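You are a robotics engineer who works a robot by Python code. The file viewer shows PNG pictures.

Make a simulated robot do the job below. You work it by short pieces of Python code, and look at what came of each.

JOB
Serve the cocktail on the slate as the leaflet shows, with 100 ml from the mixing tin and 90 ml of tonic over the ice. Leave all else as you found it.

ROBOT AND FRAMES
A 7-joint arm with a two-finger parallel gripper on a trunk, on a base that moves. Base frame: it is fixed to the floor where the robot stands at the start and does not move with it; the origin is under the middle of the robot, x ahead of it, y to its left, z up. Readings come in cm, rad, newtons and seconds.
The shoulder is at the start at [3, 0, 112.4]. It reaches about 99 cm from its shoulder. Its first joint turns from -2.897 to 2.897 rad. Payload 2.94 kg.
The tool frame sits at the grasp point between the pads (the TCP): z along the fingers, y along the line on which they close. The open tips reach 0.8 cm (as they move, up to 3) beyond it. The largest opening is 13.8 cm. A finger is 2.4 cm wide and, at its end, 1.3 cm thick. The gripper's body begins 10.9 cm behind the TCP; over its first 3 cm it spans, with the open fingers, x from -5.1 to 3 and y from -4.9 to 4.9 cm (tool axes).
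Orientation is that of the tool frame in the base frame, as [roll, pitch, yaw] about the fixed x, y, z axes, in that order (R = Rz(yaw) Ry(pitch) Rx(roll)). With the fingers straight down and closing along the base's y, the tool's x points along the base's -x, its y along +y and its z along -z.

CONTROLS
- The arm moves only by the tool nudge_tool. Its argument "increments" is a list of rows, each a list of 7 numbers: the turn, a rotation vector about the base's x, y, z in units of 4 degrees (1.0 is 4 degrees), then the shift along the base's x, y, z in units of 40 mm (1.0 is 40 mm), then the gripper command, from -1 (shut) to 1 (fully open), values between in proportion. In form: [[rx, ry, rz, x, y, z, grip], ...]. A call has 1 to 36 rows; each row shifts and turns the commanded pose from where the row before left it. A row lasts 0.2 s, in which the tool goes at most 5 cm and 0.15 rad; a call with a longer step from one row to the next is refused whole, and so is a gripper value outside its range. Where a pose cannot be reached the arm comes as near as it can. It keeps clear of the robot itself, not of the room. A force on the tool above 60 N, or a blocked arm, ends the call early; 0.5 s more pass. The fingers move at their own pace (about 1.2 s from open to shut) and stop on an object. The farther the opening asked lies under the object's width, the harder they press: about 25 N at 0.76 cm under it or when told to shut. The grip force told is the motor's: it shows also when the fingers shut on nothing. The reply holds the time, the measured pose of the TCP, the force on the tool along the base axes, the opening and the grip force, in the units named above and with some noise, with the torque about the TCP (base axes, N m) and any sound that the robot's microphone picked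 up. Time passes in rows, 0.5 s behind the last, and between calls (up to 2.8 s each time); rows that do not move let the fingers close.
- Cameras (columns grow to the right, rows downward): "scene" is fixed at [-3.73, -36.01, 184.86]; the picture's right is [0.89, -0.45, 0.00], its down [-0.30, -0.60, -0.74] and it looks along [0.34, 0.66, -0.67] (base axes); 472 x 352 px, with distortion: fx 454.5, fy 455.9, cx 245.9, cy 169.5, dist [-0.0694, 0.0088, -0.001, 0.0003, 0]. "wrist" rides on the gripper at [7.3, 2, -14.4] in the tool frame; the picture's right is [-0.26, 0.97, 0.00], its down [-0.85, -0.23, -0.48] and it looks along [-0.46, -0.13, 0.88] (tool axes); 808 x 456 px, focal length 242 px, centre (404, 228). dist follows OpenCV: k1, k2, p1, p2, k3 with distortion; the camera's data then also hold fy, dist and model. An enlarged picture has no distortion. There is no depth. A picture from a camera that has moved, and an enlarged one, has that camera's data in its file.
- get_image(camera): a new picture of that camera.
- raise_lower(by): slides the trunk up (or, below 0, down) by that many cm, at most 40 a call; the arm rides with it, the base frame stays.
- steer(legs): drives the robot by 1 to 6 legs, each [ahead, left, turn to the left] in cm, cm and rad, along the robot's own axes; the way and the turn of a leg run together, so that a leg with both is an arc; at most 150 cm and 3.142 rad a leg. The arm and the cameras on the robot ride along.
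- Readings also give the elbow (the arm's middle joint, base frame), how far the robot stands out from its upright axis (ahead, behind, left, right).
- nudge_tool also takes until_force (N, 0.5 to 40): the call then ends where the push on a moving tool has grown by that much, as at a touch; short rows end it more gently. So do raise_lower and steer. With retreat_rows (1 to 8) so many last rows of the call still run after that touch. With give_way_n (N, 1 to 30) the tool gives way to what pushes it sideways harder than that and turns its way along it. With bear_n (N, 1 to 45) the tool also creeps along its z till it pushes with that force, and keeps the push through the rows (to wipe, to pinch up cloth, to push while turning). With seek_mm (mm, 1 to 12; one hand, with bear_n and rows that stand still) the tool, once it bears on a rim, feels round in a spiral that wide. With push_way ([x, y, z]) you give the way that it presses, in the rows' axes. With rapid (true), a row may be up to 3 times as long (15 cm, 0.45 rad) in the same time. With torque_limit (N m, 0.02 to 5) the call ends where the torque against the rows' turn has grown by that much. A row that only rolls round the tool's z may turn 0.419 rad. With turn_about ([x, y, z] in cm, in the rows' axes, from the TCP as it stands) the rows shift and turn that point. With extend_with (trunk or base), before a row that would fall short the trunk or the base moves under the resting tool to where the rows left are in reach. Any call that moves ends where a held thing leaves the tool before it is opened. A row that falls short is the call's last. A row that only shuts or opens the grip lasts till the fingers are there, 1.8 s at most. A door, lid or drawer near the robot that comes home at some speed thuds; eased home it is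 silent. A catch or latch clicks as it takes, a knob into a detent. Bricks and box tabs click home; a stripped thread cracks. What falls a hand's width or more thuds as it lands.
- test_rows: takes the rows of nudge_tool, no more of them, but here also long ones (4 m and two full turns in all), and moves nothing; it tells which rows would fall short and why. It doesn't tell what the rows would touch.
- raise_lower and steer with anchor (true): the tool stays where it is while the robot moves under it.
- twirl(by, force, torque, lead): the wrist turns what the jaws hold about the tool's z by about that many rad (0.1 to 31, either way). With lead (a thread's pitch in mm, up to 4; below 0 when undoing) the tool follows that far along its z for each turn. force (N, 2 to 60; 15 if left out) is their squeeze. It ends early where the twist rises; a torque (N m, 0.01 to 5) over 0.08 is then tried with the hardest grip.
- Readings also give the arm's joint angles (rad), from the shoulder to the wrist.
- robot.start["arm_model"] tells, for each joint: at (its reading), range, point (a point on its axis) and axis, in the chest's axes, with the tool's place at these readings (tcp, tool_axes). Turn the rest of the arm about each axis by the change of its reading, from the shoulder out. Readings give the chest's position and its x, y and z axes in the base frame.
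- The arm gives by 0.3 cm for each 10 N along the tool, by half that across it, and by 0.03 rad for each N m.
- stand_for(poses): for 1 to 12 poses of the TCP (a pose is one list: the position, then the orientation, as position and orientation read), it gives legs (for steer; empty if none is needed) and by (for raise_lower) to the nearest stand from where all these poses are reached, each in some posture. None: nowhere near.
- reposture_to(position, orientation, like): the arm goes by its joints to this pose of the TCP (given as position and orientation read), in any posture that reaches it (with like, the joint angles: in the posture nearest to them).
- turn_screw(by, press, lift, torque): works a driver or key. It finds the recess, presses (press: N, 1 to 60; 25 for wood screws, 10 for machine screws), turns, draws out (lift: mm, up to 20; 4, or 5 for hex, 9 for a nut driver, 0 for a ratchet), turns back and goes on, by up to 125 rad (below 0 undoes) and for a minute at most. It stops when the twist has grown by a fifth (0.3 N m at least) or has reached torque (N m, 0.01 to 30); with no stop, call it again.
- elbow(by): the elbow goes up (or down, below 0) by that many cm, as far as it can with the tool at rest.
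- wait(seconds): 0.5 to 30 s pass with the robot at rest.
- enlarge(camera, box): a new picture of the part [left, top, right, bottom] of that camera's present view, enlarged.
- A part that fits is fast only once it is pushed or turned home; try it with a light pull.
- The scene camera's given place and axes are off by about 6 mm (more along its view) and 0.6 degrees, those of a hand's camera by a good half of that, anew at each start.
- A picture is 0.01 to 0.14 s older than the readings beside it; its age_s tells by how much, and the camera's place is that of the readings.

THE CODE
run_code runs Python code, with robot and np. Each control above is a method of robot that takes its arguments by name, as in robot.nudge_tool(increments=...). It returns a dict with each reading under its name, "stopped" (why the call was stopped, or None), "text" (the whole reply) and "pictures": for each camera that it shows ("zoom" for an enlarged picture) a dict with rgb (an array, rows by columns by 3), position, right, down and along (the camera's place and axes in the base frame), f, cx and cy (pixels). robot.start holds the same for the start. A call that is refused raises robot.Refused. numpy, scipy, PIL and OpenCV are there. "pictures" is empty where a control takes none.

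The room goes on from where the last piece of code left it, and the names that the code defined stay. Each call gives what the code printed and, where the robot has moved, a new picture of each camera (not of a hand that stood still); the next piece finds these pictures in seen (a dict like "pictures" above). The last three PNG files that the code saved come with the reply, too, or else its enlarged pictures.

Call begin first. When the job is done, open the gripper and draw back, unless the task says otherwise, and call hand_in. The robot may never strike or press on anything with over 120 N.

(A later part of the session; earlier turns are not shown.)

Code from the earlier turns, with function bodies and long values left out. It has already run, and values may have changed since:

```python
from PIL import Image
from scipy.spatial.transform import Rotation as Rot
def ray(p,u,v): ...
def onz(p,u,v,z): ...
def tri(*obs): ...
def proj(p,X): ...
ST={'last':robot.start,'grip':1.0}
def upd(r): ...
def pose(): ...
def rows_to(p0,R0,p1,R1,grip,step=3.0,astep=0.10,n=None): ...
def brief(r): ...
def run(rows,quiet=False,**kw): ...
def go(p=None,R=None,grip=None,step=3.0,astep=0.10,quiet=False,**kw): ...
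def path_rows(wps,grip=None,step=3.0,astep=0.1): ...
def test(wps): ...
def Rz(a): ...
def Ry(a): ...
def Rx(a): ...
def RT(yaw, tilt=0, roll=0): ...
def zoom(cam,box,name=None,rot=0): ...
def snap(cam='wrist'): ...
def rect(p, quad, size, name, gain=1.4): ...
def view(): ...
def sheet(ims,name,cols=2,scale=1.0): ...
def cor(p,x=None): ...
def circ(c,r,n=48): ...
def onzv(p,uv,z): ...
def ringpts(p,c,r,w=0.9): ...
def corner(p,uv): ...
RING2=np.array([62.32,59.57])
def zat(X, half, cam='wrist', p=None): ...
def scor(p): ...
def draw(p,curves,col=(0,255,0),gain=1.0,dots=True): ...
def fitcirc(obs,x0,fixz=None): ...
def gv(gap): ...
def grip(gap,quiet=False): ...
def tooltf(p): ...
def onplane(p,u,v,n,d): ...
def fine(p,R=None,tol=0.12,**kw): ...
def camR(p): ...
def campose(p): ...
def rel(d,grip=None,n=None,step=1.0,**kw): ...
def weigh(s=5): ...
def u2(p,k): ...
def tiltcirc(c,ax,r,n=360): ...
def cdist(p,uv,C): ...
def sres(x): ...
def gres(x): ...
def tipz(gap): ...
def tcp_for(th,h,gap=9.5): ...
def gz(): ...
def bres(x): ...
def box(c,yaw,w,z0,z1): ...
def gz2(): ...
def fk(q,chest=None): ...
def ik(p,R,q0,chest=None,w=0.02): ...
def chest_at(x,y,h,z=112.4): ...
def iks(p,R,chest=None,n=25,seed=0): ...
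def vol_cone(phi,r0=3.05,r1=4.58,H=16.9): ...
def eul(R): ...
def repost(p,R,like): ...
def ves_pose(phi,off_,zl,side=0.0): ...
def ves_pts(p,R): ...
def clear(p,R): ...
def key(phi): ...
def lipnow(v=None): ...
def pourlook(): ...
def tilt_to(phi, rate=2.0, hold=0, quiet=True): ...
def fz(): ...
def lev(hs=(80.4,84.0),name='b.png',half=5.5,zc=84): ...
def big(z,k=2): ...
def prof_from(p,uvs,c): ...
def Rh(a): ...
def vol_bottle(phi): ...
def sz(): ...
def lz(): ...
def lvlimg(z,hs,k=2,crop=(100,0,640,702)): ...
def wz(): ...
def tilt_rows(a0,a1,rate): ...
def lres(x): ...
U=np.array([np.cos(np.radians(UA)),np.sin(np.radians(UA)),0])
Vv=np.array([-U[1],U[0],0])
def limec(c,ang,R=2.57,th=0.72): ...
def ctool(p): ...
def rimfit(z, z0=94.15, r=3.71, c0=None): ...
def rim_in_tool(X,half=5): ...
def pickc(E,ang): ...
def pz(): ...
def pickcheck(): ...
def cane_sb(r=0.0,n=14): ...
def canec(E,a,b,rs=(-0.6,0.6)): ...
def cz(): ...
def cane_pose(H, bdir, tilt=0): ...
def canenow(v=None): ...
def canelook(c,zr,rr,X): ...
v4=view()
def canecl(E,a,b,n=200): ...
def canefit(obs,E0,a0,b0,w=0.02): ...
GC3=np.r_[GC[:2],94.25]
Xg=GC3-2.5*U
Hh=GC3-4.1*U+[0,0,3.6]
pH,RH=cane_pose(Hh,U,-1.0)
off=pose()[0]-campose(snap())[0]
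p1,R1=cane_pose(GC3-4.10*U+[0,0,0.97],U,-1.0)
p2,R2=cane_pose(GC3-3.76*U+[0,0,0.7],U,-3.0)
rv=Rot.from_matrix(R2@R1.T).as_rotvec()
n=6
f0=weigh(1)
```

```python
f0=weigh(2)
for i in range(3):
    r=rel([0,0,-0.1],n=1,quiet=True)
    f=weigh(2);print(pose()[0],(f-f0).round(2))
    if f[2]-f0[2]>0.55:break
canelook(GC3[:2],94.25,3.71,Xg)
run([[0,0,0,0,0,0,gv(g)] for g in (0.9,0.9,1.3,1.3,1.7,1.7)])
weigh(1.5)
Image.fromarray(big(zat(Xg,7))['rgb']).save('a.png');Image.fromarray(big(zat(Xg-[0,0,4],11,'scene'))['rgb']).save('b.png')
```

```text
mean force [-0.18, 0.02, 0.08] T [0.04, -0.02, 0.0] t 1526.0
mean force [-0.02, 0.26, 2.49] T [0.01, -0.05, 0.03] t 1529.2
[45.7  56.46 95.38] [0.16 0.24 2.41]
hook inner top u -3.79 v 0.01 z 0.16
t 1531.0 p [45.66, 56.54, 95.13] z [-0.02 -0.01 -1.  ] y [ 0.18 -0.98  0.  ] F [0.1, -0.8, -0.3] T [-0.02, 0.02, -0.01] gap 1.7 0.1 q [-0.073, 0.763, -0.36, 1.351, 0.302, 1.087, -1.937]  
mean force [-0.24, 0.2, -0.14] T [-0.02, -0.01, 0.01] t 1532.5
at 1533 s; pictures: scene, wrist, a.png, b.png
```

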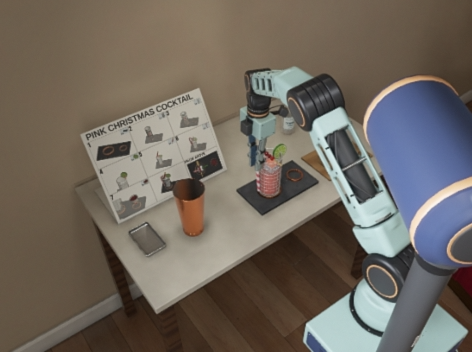

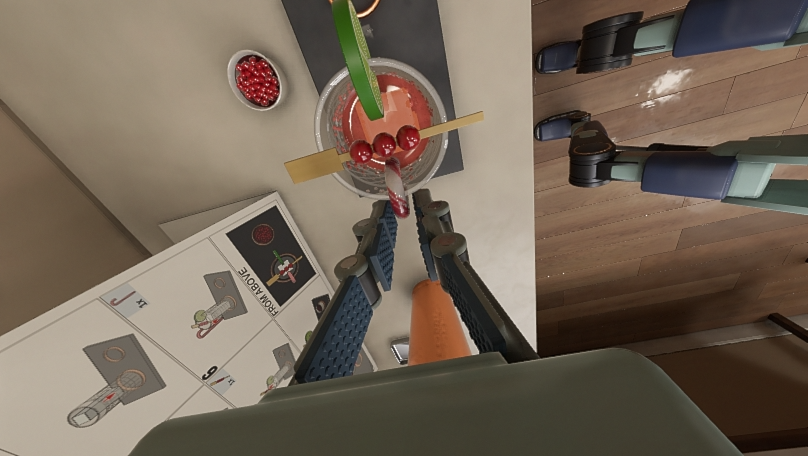

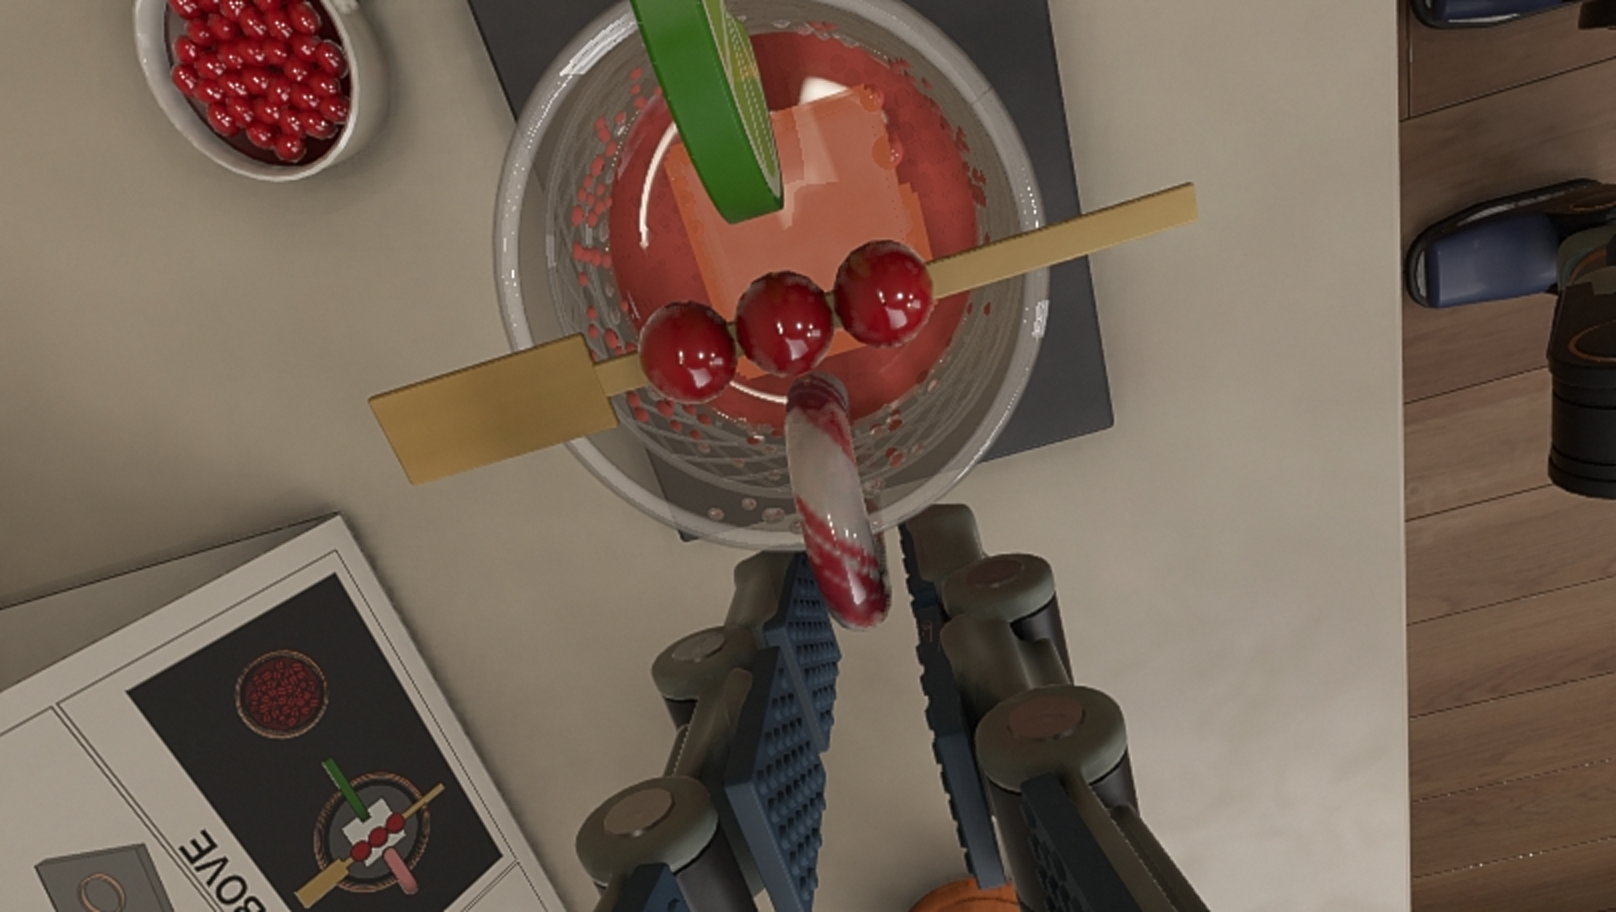

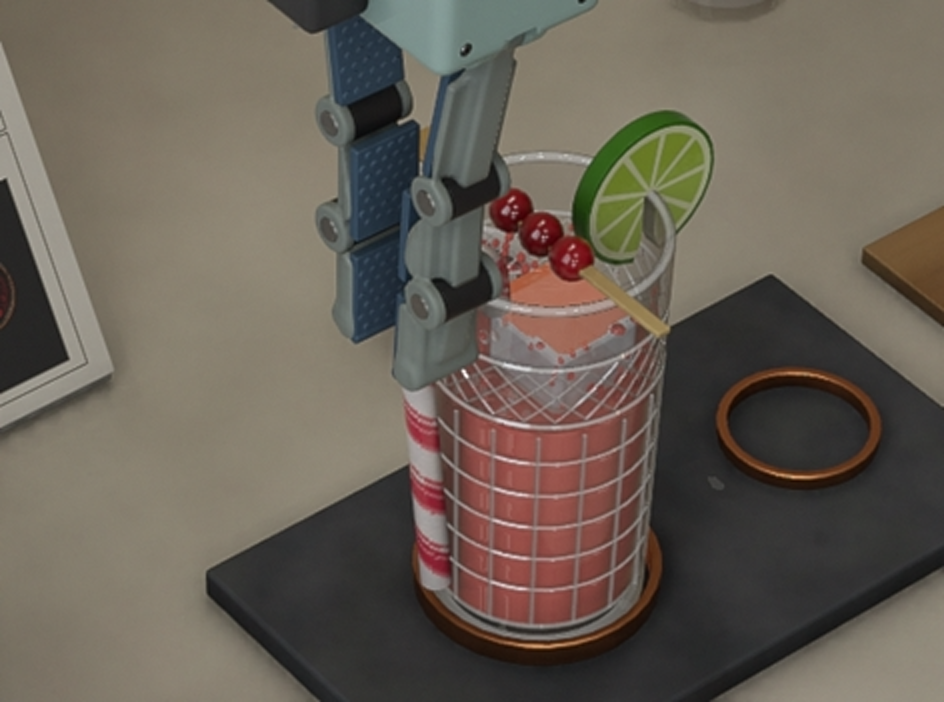

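```python
run([[0,0,0,0,0,0,gv(g)] for g in (2.2,2.7,3.2,3.2)],quiet=True)
rel(-U*1.0+[0,0,1.0],step=0.3,quiet=True)
rel(-U*1.5+[0,0,8],step=0.8)
weigh(0.5)
Image.fromarray(big(zat(Xg-[0,0,5],11,'scene'))['rgb']).save('b.png')
p,R=pose()
go(np.array([52,70,107.]),RT(190.6),grip=gv(8),step=1.5)
weigh(0.5)
XB=np.array([56.2,71.1,79.5])
vb1=view();zb1=zat(XB,5,p=vb1)
Image.fromarray(big(zb1)['rgb']).save('a.png')
```

```text
t 1538.0 p [43.26, 55.98, 104.24] z [-0.02 -0.   -1.  ] y [ 0.18 -0.98 -0.  ] F [-0.1, -0.5, 0.8] T [0.0, -0.03, 0.02] gap 3.14 0.1 q [-0.11, 0.656, -0.361, 1.26, 0.25, 1.271, -1.859]  
mean force [-0.53, 0.16, -0.07] T [0.01, 0.02, 0.04] t 1538.5
t 1540.8 p [49.56, 65.93, 106.18] z [-0.01 -0.   -1.  ] y [ 0.19 -0.98 -0.  ] F [-0.6, -0.4, -0.7] T [0.01, 0.02, 0.01] gap 7.97 0.1 q [0.15, 1.185, -0.536, 0.202, 0.518, 1.784, -1.857]  
  >> out of reach, approached as far as the arm can: row 9 (row 9: the arm is stretched; short by 0.7 cm and 0.0 rad)
mean force [0.46, 0.06, -0.14] T [-0.04, -0.02, 0.01] t 1541.3
at 1542 s; pictures: scene, wrist, b.png, a.png
```

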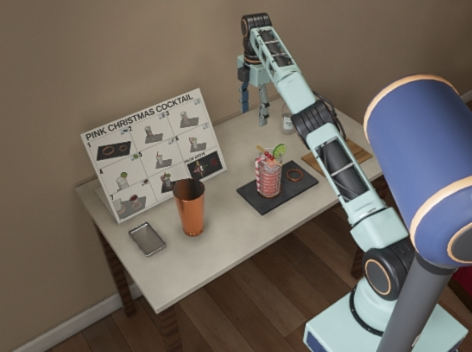

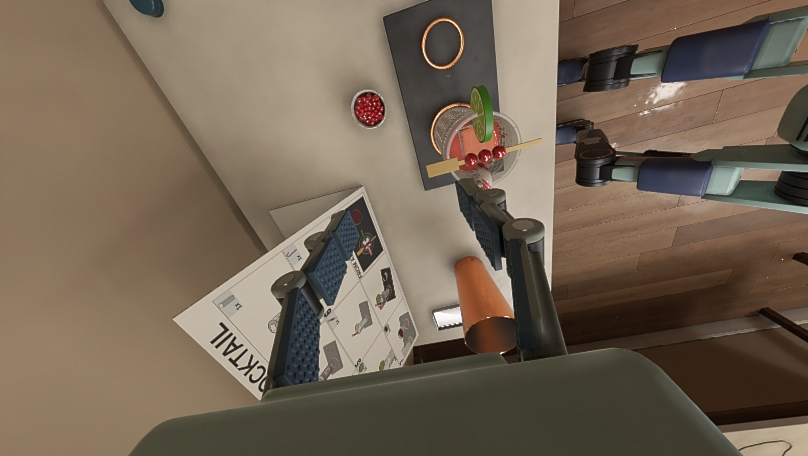

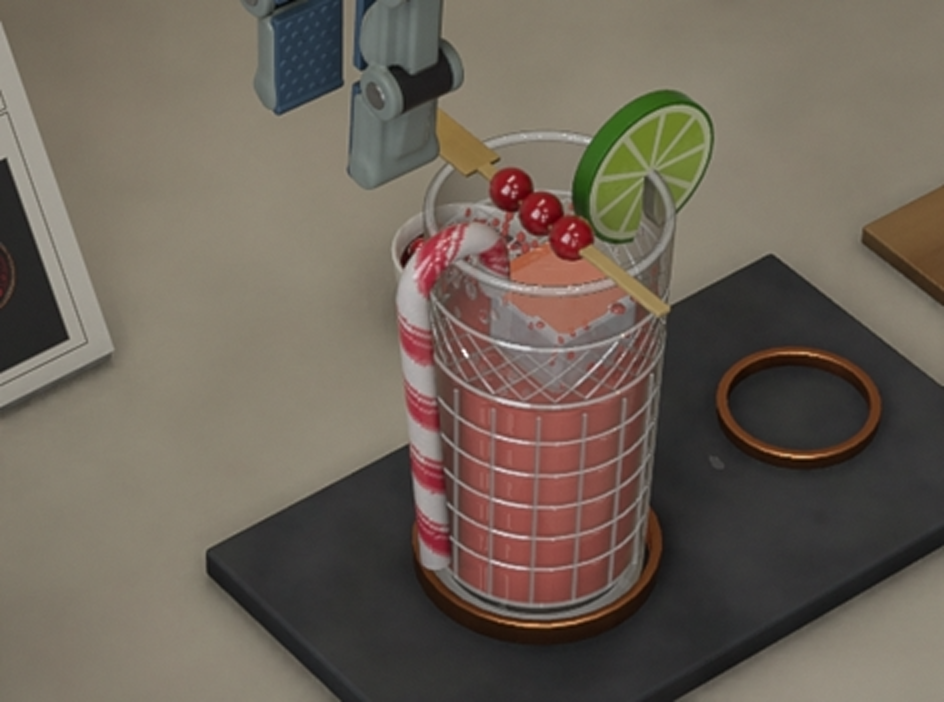

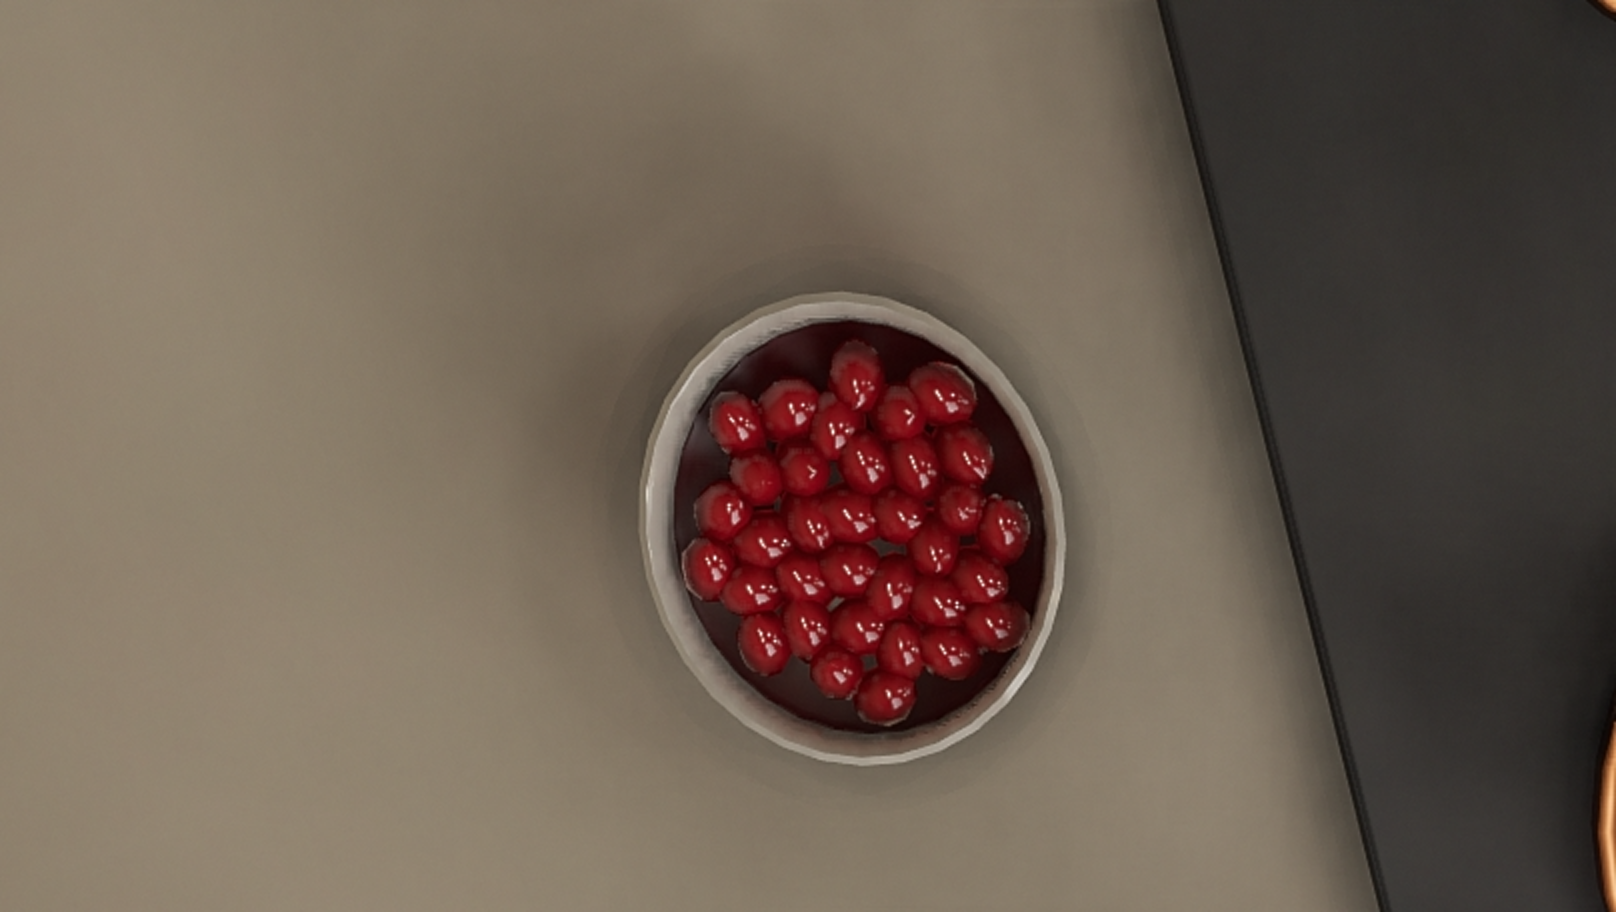

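```python
go(np.array([52,50,110.]),RT(190.6),step=2)
go(np.array([56,40,110.]),RT(190.6,15),step=2)
r=upd(robot.wait(seconds=0.5));print(r['text'])
s=scor(snap('scene'))
for z in (0,20,45):print(onz(s,455,285,z),onz(s,470,320,z))
v=view();Image.fromarray(big(v)['rgb']).save('a.png')
```

```text
t 1544.2 p [52.01, 49.93, 109.79] z [ 0.  0. -1.] y [ 0.19 -0.98 -0.  ] F [0.3, -0.6, -0.2] T [0.0, 0.01, 0.0] gap 7.97 0.1 q [-0.209, 0.494, -0.675, 1.44, 0.309, 1.312, -2.091]  
t 1545.8 p [55.92, 39.92, 110.31] z [-0.26 -0.05 -0.97] y [ 0.18 -0.98 -0.  ] F [-1.2, 0.5, 0.2] T [-0.01, 0.0, 0.02] gap 7.97 0.1 q [-0.019, 0.314, -0.658, 1.686, 0.403, 1.389, -2.344]  
time: 1546.4
position: [55.91, 39.94, 110.32]
orientation: [3.141, 0.26, 0.187]
ft_force: [1.0, -0.2, 0.3]
mean force: [-0.37, -0.37, 0.53]
torque: [0.0, 0.02, -0.01]
finger_gap: 7.97
gripper_force: 0.0
joint angles: [-0.021, 0.316, -0.658, 1.684, 0.401, 1.391, -2.342]
elbow: [46.05, 11.86, 145.41]
trunk travel left (down, up): [-34.3, 11.0]
robot x, y, heading: [47.02, -5.0, 1.723]
stands out: [49.6, 28.3, 29.7, 29.3]
chest position: [46.89, -5.07, 112.37]
chest axes: [[-0.1524, 0.9883, 0.0], [-0.9883, -0.1524, 0.0], [0.0, 0.0, 1.0]]
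[141.34  29.07  -0.  ] [133.59  11.9   -0.  ]
[125.63  22.06  20.  ] [118.73   6.75  20.  ]
[106.01  13.31  45.  ] [100.14   0.31  45.  ]
at 1547 s; pictures: scene, wrist, a.png
```

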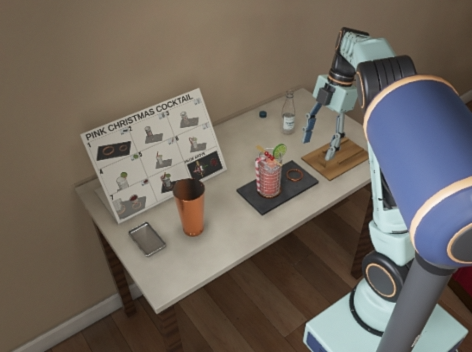

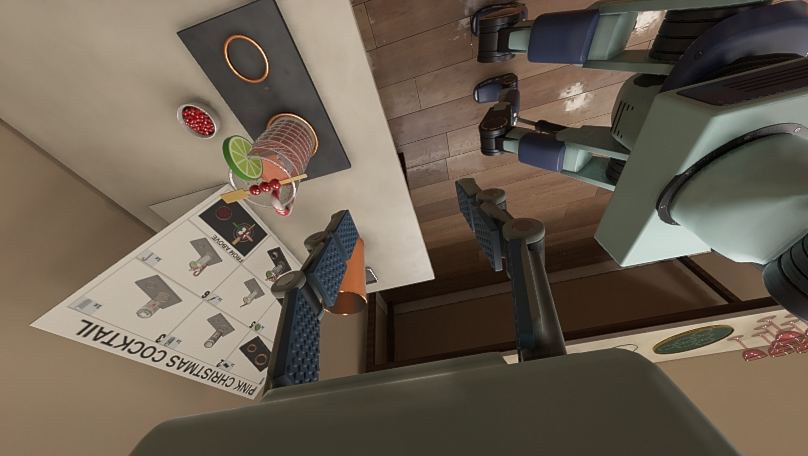

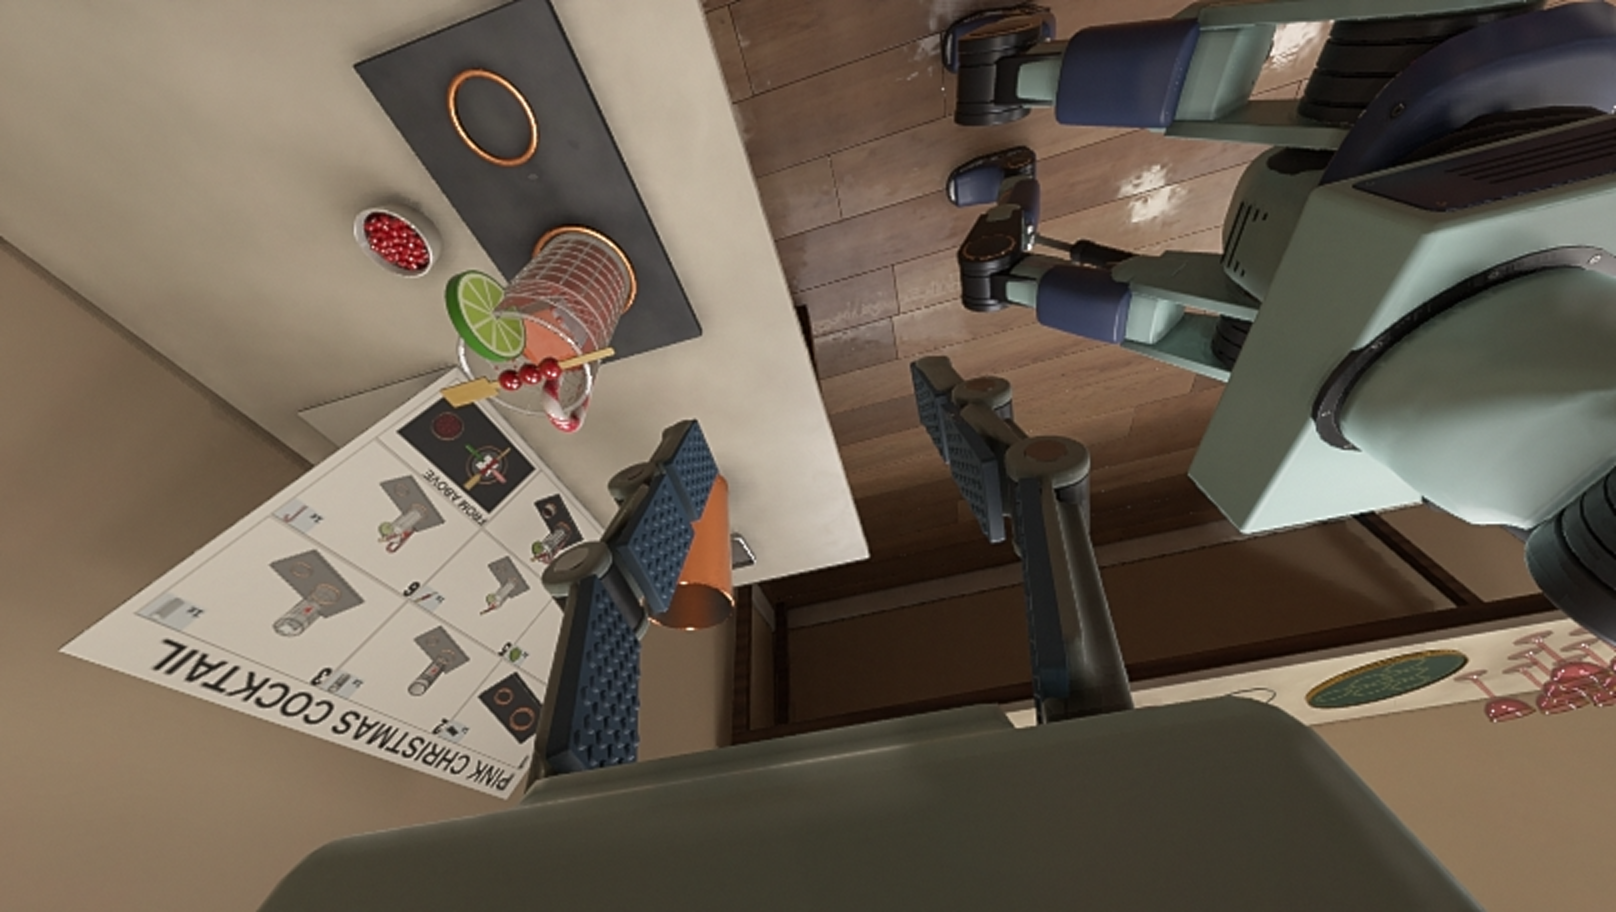

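```python
c=cor(v4)
print('disc',onz(c,235,298,0),onz(c,270,300,0),onz(c,200,290,0),'top edge',[onz(c,u,v,75).round(0) for u,v in [(130,372),(170,398),(205,412),(60,385)]],'sofa',onz(c,330,300,10),onz(c,370,320,10))
for tilt in (15,20):
    Rb=RT(190.6,tilt)
    print(robot.stand_for(poses=[[56.2+1,71.1,82.0,*eul(Rb)],[57,71,92,*eul(Rb)],[63,59.6,83,*eul(Rb)]])['text'])
```

```text
disc [129.77 -63.65   0.  ] [133.39 -41.38   0.  ] [121.18 -83.17   0.  ] top edge [array([ 88., -31.,  75.]), array([102., -27.,  75.]), array([112., -20.,  75.]), array([ 92., -57.,  75.])] sofa [126.88   3.04  10.  ] [146.21  24.71  10.  ]
legs: [[22.5, 0.0, 0.0]]
by: 0.0
legs: [[22.5, -7.5, 0.0]]
by: 0.0
at 1547 s; pictures: scene, wrist
```

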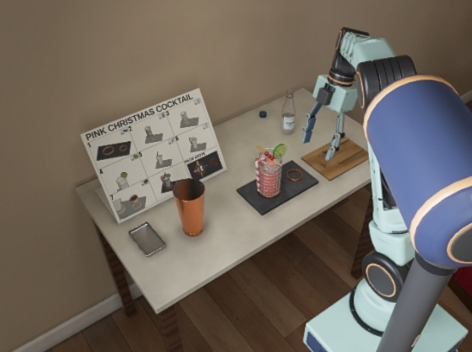

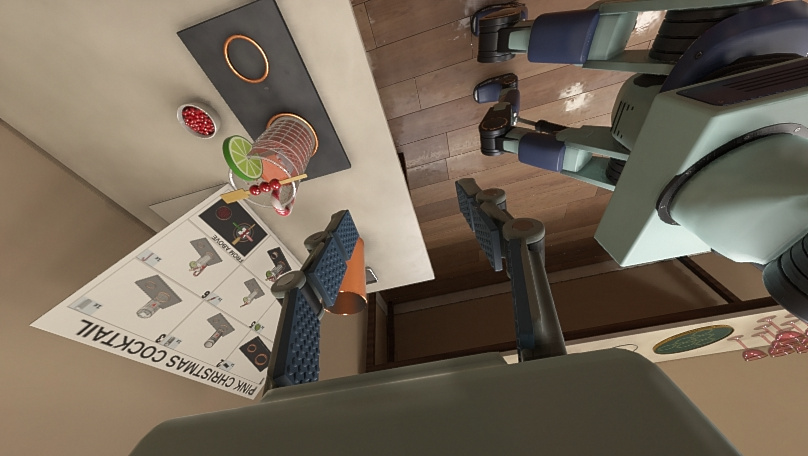

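```python
r=upd(robot.steer(legs=[[7.3,0,0],[0,-16,0]]));print(r['stopped'],r['robot x, y, heading']);brief(r)
Rb=RT(190.6,17)
BW=np.array([56.2,71.1,79.5])
w=[(np.array([68,60,105.]),Rb),(BW-Rb[:,2]*16,Rb)]
test(w+[(BW-Rb[:,2]*2.5,Rb)])
```

```text
None [61.28, 4.46, 1.719]
t 1549.4 p [70.67, 49.57, 110.32] z [-0.25 -0.05 -0.97] y [ 0.18 -0.98  0.  ] F [1.1, 0.3, -0.6] T [-0.03, 0.0, 0.02] gap 7.97 0.1 q [-0.019, 0.318, -0.658, 1.682, 0.403, 1.391, -2.344]  
every row is in reach
at 1549 s; pictures: scene, wrist
```

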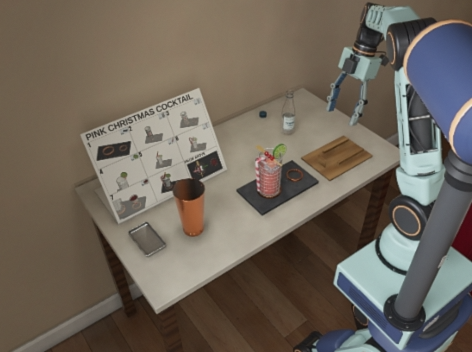

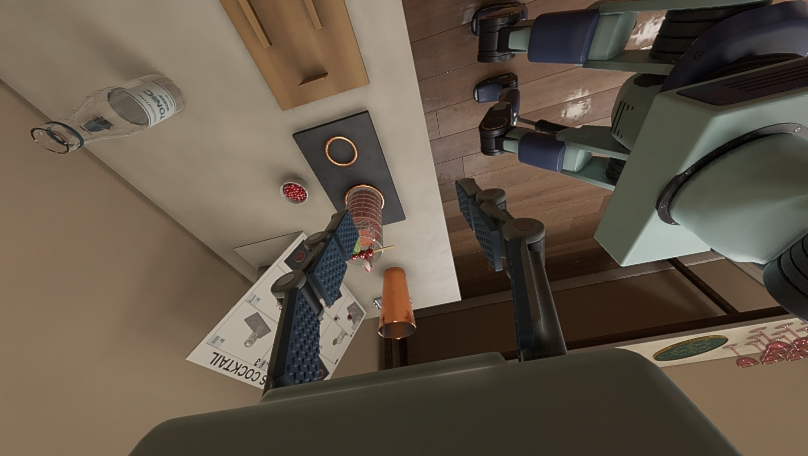

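```python
go(np.array([68,60,103.]),Rb,grip=gv(7.0),step=2);weigh(0.5)
R2W=np.r_[RING2[:2],79.85]
vb2=view();zb2=zat(BW,4,p=vb2);zr2=zat(R2W,4,p=vb2)
go(np.array([66,69,98.]),Rb,step=2,quiet=True)
go(BW-Rb[:,2]*11,Rb,step=1.5);weigh(0.5)
vb3=view();zb3=zat(BW,4,p=vb3);sb3=zat(BW,5,'scene')
Image.fromarray(big(zb2)['rgb']).save('a.png');Image.fromarray(big(zb3)['rgb']).save('b.png');Image.fromarray(big(zr2)['rgb']).save('c.png')
```

```text
t 1551.2 p [67.8, 60.12, 102.78] z [-0.29 -0.06 -0.96] y [ 0.19 -0.98  0.  ] F [0.2, -0.3, 0.2] T [0.02, 0.0, -0.04] gap 6.95 0.1 q [0.07, 0.644, -0.532, 1.414, 0.571, 1.374, -2.321]  
mean force [-0.03, 0.13, 0.27] T [0.02, -0.01, 0.0] t 1551.7
t 1556.4 p [59.32, 71.87, 90.1] z [-0.29 -0.06 -0.96] y [ 0.18 -0.98  0.  ] F [0.0, -0.5, 0.0] T [-0.01, -0.06, 0.0] gap 6.95 0.0 q [0.045, 1.087, -0.457, 0.949, 0.707, 1.335, -2.126]  
mean force [0.23, 0.0, -0.05] T [-0.02, 0.02, -0.01] t 1556.9
at 1557 s; pictures: scene, wrist, a.png, b.png, c.png
```

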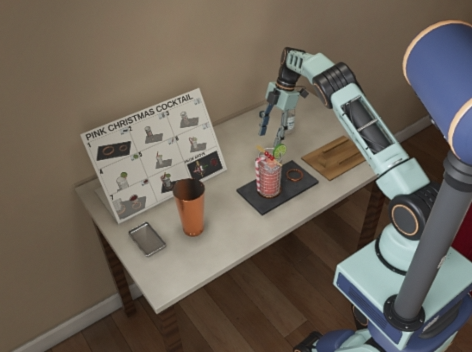

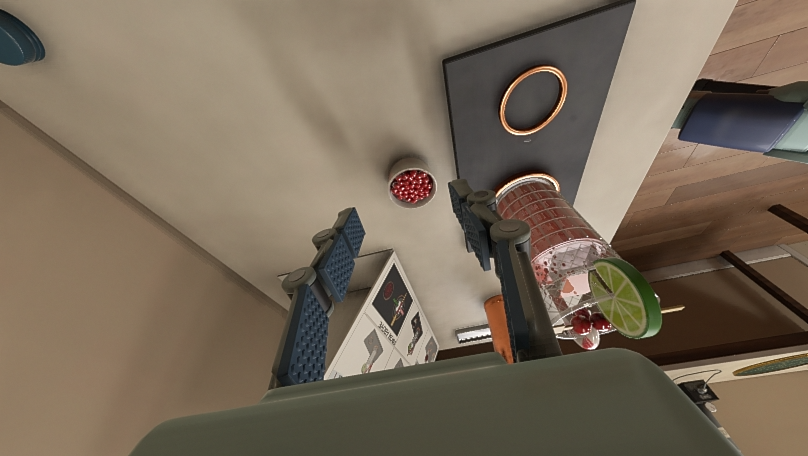

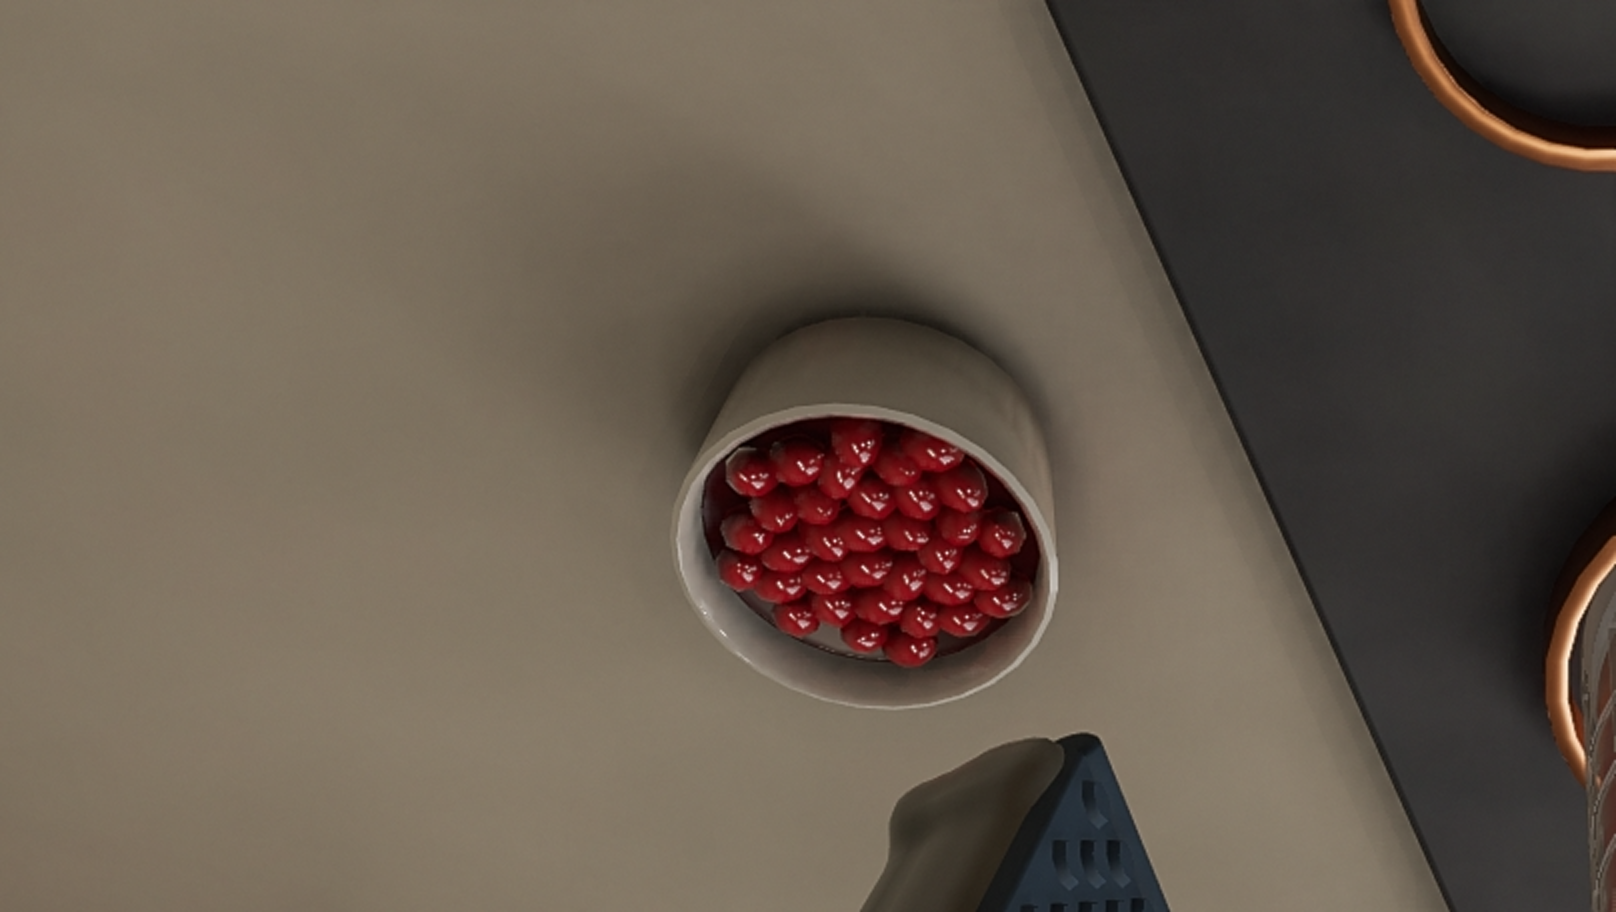

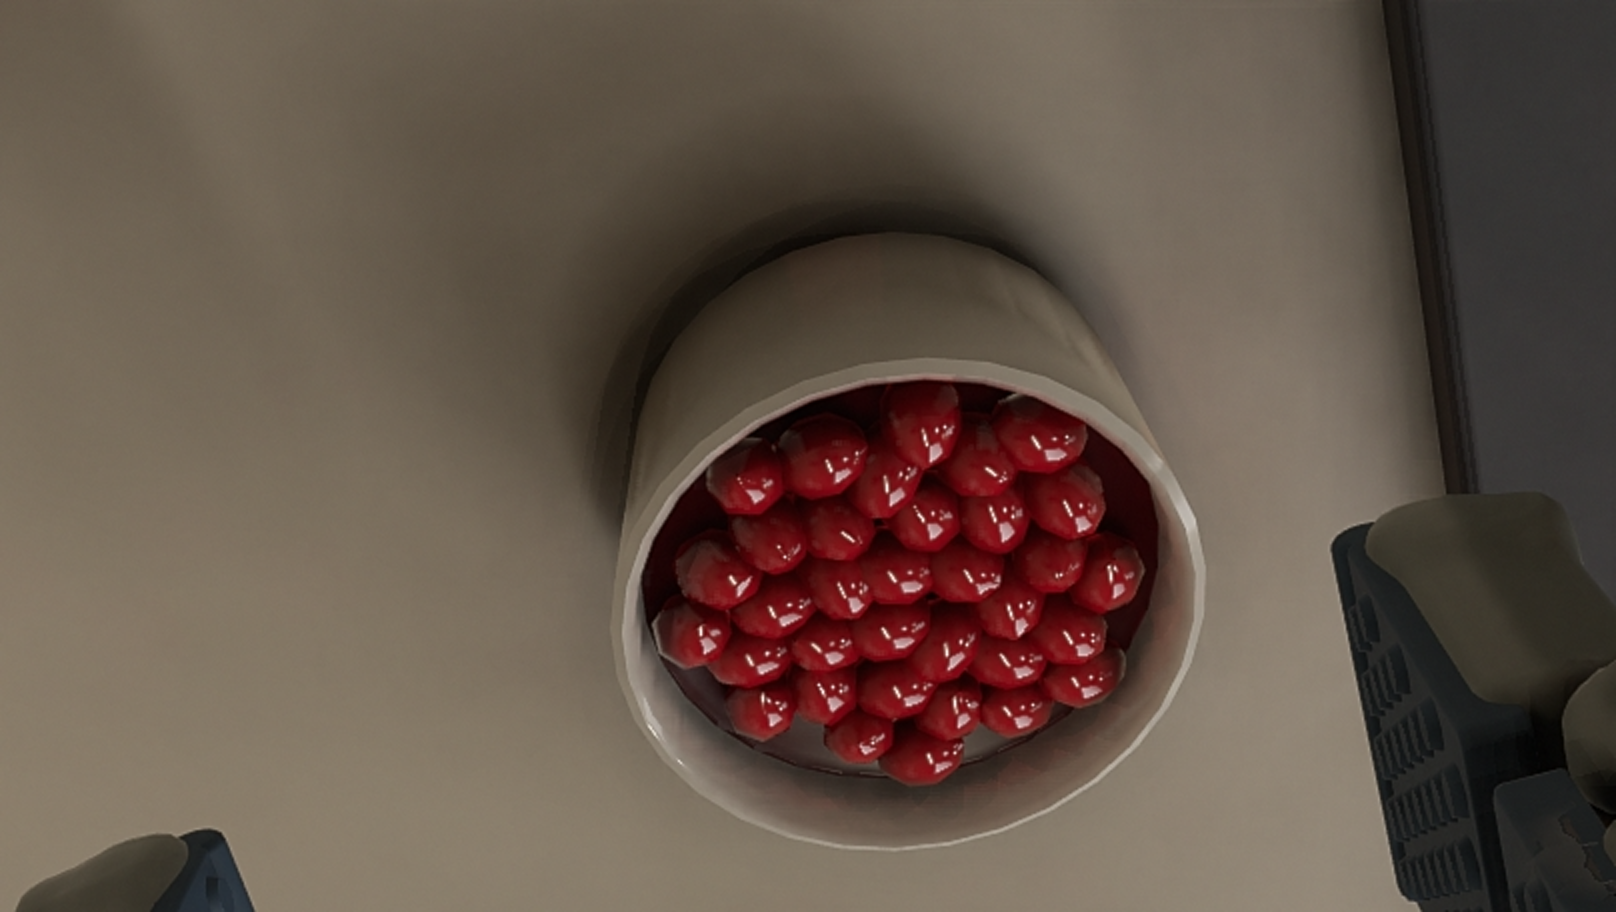

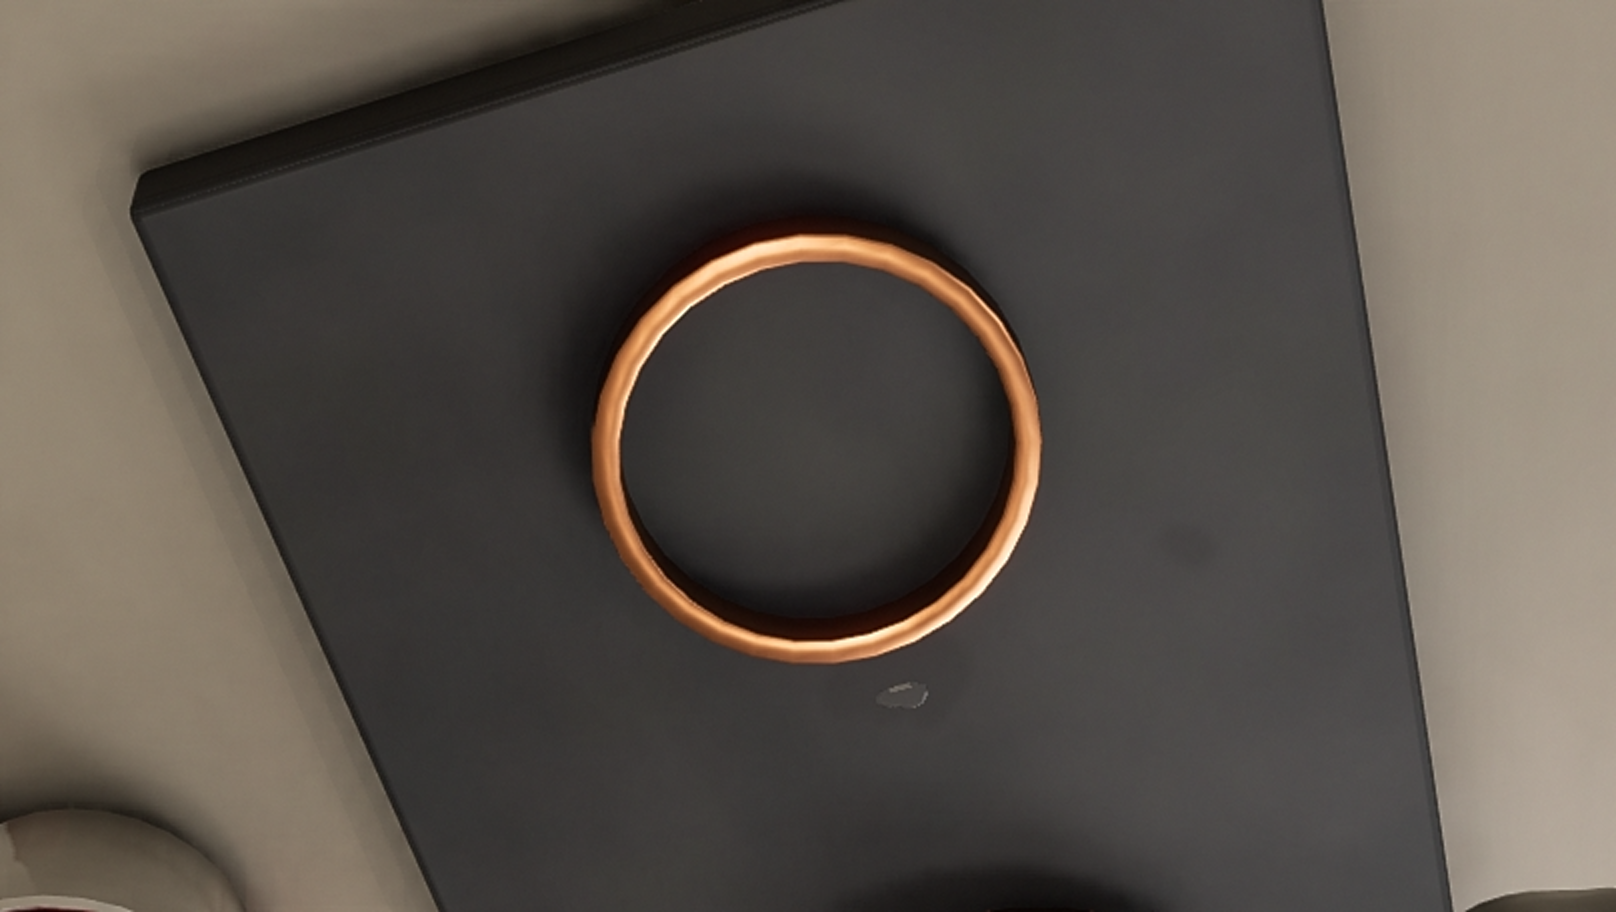

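```python
Bb1,Bb2,Bb3,Br2=big(zb1),big(zb2),big(zb3),big(zr2)
o1=[(640,505),(665,400),(740,322),(840,292),(940,322),(1020,400),(1066,540),(1035,670),(960,740),(870,766),(760,735),(680,655)]
o2=[(672,535),(700,460),(760,418),(840,404),(930,420),(1010,475),(1058,580),(1030,655),(960,698),(895,709),(790,690),(710,630)]
o3=[(612,620),(640,520),(740,425),(850,370),(930,358),(1050,380),(1160,458),(1206,580),(1170,700),(1050,810),(900,851),(770,826),(660,750)]
x,e=fitcirc([(Bb1,o1),(Bb2,o2),(Bb3,o3)],[56,71,80.5,2.4]);print('rim',x,e);BR=x
for B,o in ((Bb1,o1),(Bb2,o2),(Bb3,o3)):print(fitcirc([(B,o)],x,fixz=x[2]))
f2=[(770,347),(810,324),(865,316),(930,329),(990,363)]
f3=[(680,337),(720,293),(800,250),(900,232),(980,246),(1040,278)]
for B,f in((Bb2,f2),(Bb3,f3)):
    P=onzv(B,np.array(f,float),78.0);print('foot r',np.linalg.norm(P[:,:2]-x[:2],axis=1))
ro=[(592,445),(625,335),(700,265),(820,234),(930,260),(1005,330),(1041,440),(1010,560),(930,635),(825,663),(710,635),(625,555)]
ri=[(621,445),(650,350),(720,290),(820,262),(915,285),(985,345),(1014,440),(985,550),(915,617),(820,641),(720,615),(650,550)]
print(fitcirc([(Br2,ro)],[62,59,79.8,2.7],fixz=79.8),fitcirc([(Br2,ri)],[62,59,79.8,2.7],fixz=79.8),RING2)
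c=cor(vb3);print('slate far edge',[(onz(c,u,v,79.2)@U,onz(c,u,v,79.2)@Vv) for u,v in[(446,62),(457,175)]],'bowl',np.r_[x[:2],0]@U,np.r_[x[:2],0]@Vv)
sheet([draw(B,[circ([*x[:2],x[2]],x[3],60),circ([*x[:2],78],2.0,60)]) for B in (Bb2,Bb3)],'a.png',1,0.7)
```

```text
rim [55.35 70.56 80.88  2.58] 0.06120532965750626
(array([55.35, 70.68, 80.88,  2.59]), 0.012792006366142961)
(array([55.37, 70.5 , 80.88,  2.59]), 0.015057447043036867)
(array([55.34, 70.51, 80.88,  2.57]), 0.022988844165188756)
foot r [2.16 2.18 2.17 2.14 2.15]
foot r [2.14 2.14 2.12 2.15 2.18 2.21]
(array([62.36, 59.52, 79.8 ,  2.78]), 0.028725726399746052) (array([62.35, 59.51, 79.8 ,  2.45]), 0.0185863754266693) [62.32 59.57]
slate far edge [(np.float64(77.18901386224839), np.float64(53.862609998126004)), (np.float64(66.5233804427409), np.float64(54.136201044246334))] bowl 67.39042259730459 59.178062319568156
at 1557 s; pictures: a.png
```

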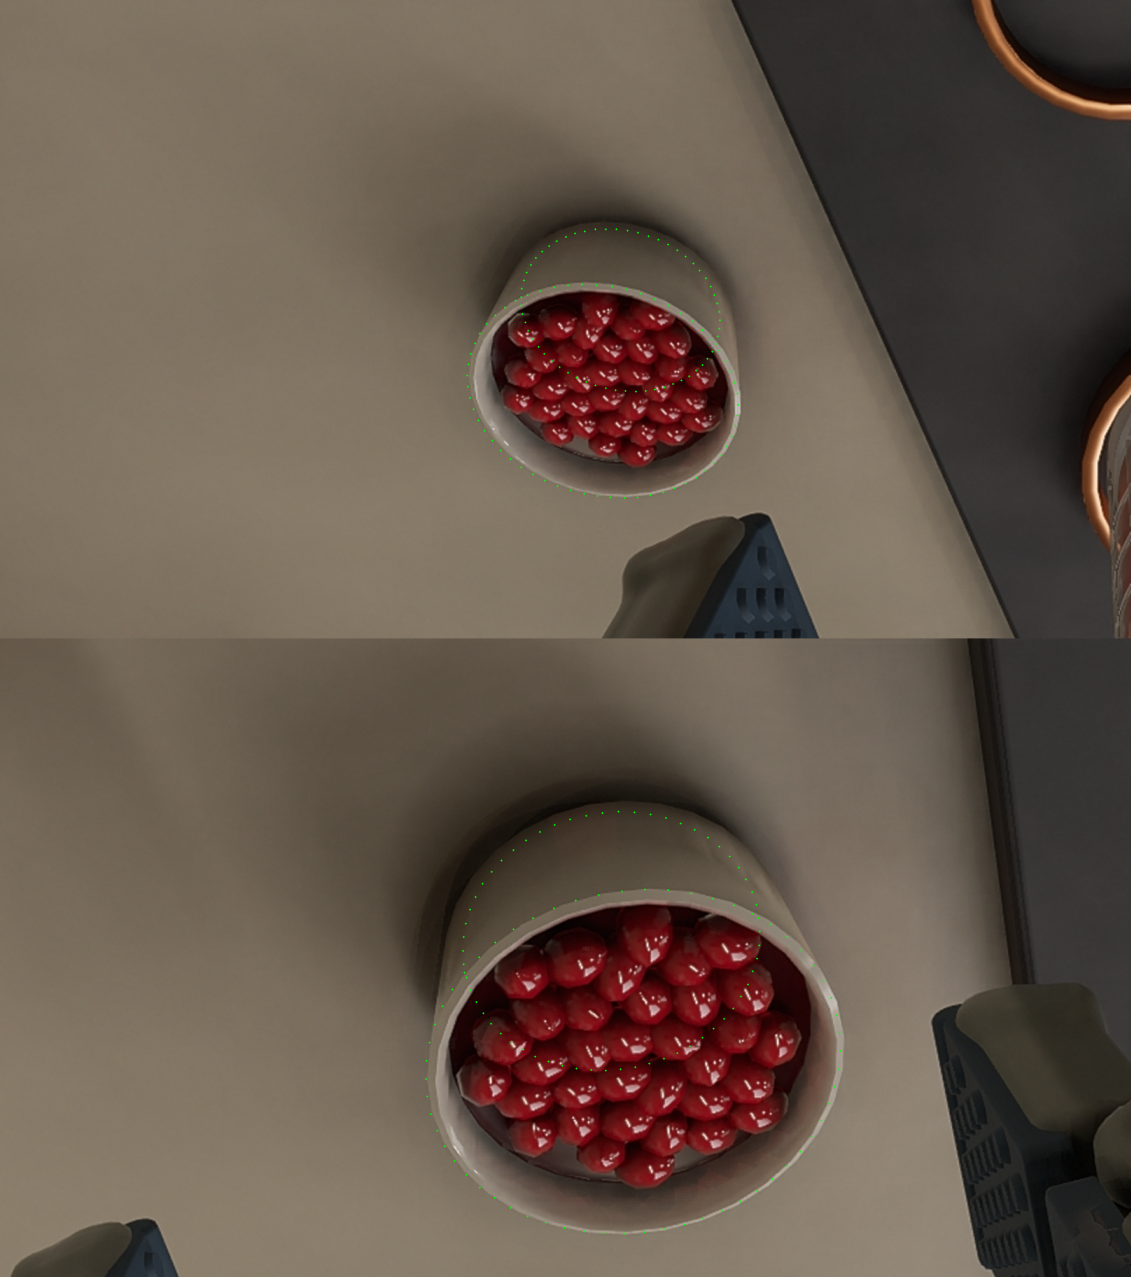

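```python
BC=np.array([55.35,70.51,80.9])
PB=BC-Rb[:,2]*1.3
off=pose()[0]-campose(vb3)[0];print(off)
fine(PB-Rb[:,2]*4.0+off*0.6,Rb,grip=gv(6.6),step=0.8);weigh(0.5)
vb4=view();zb4=zat(BC,4,p=vb4);Bb4=big(zb4)
t,R=campose(vb4);print('bowl in tool',R.T@(BC-t))
Image.fromarray(draw(Bb4,[circ(BC,2.58,60)])).save('a.png')
```

```text
[-0.13  0.06 -0.01]
t 1559.7 p [56.93, 70.87, 86.06] z [-0.29 -0.05 -0.96] y [ 0.18 -0.98  0.  ] F [-0.2, 0.0, 0.1] T [-0.01, 0.04, 0.04] gap 6.56 0.1 q [0.002, 1.1, -0.426, 1.047, 0.716, 1.222, -2.138]  
mean force [-0.53, -0.03, -0.07] T [-0.01, -0.02, 0.0] t 1560.2
bowl in tool [-0.03  0.05  5.32]
at 1561 s; pictures: scene, wrist, a.png
```

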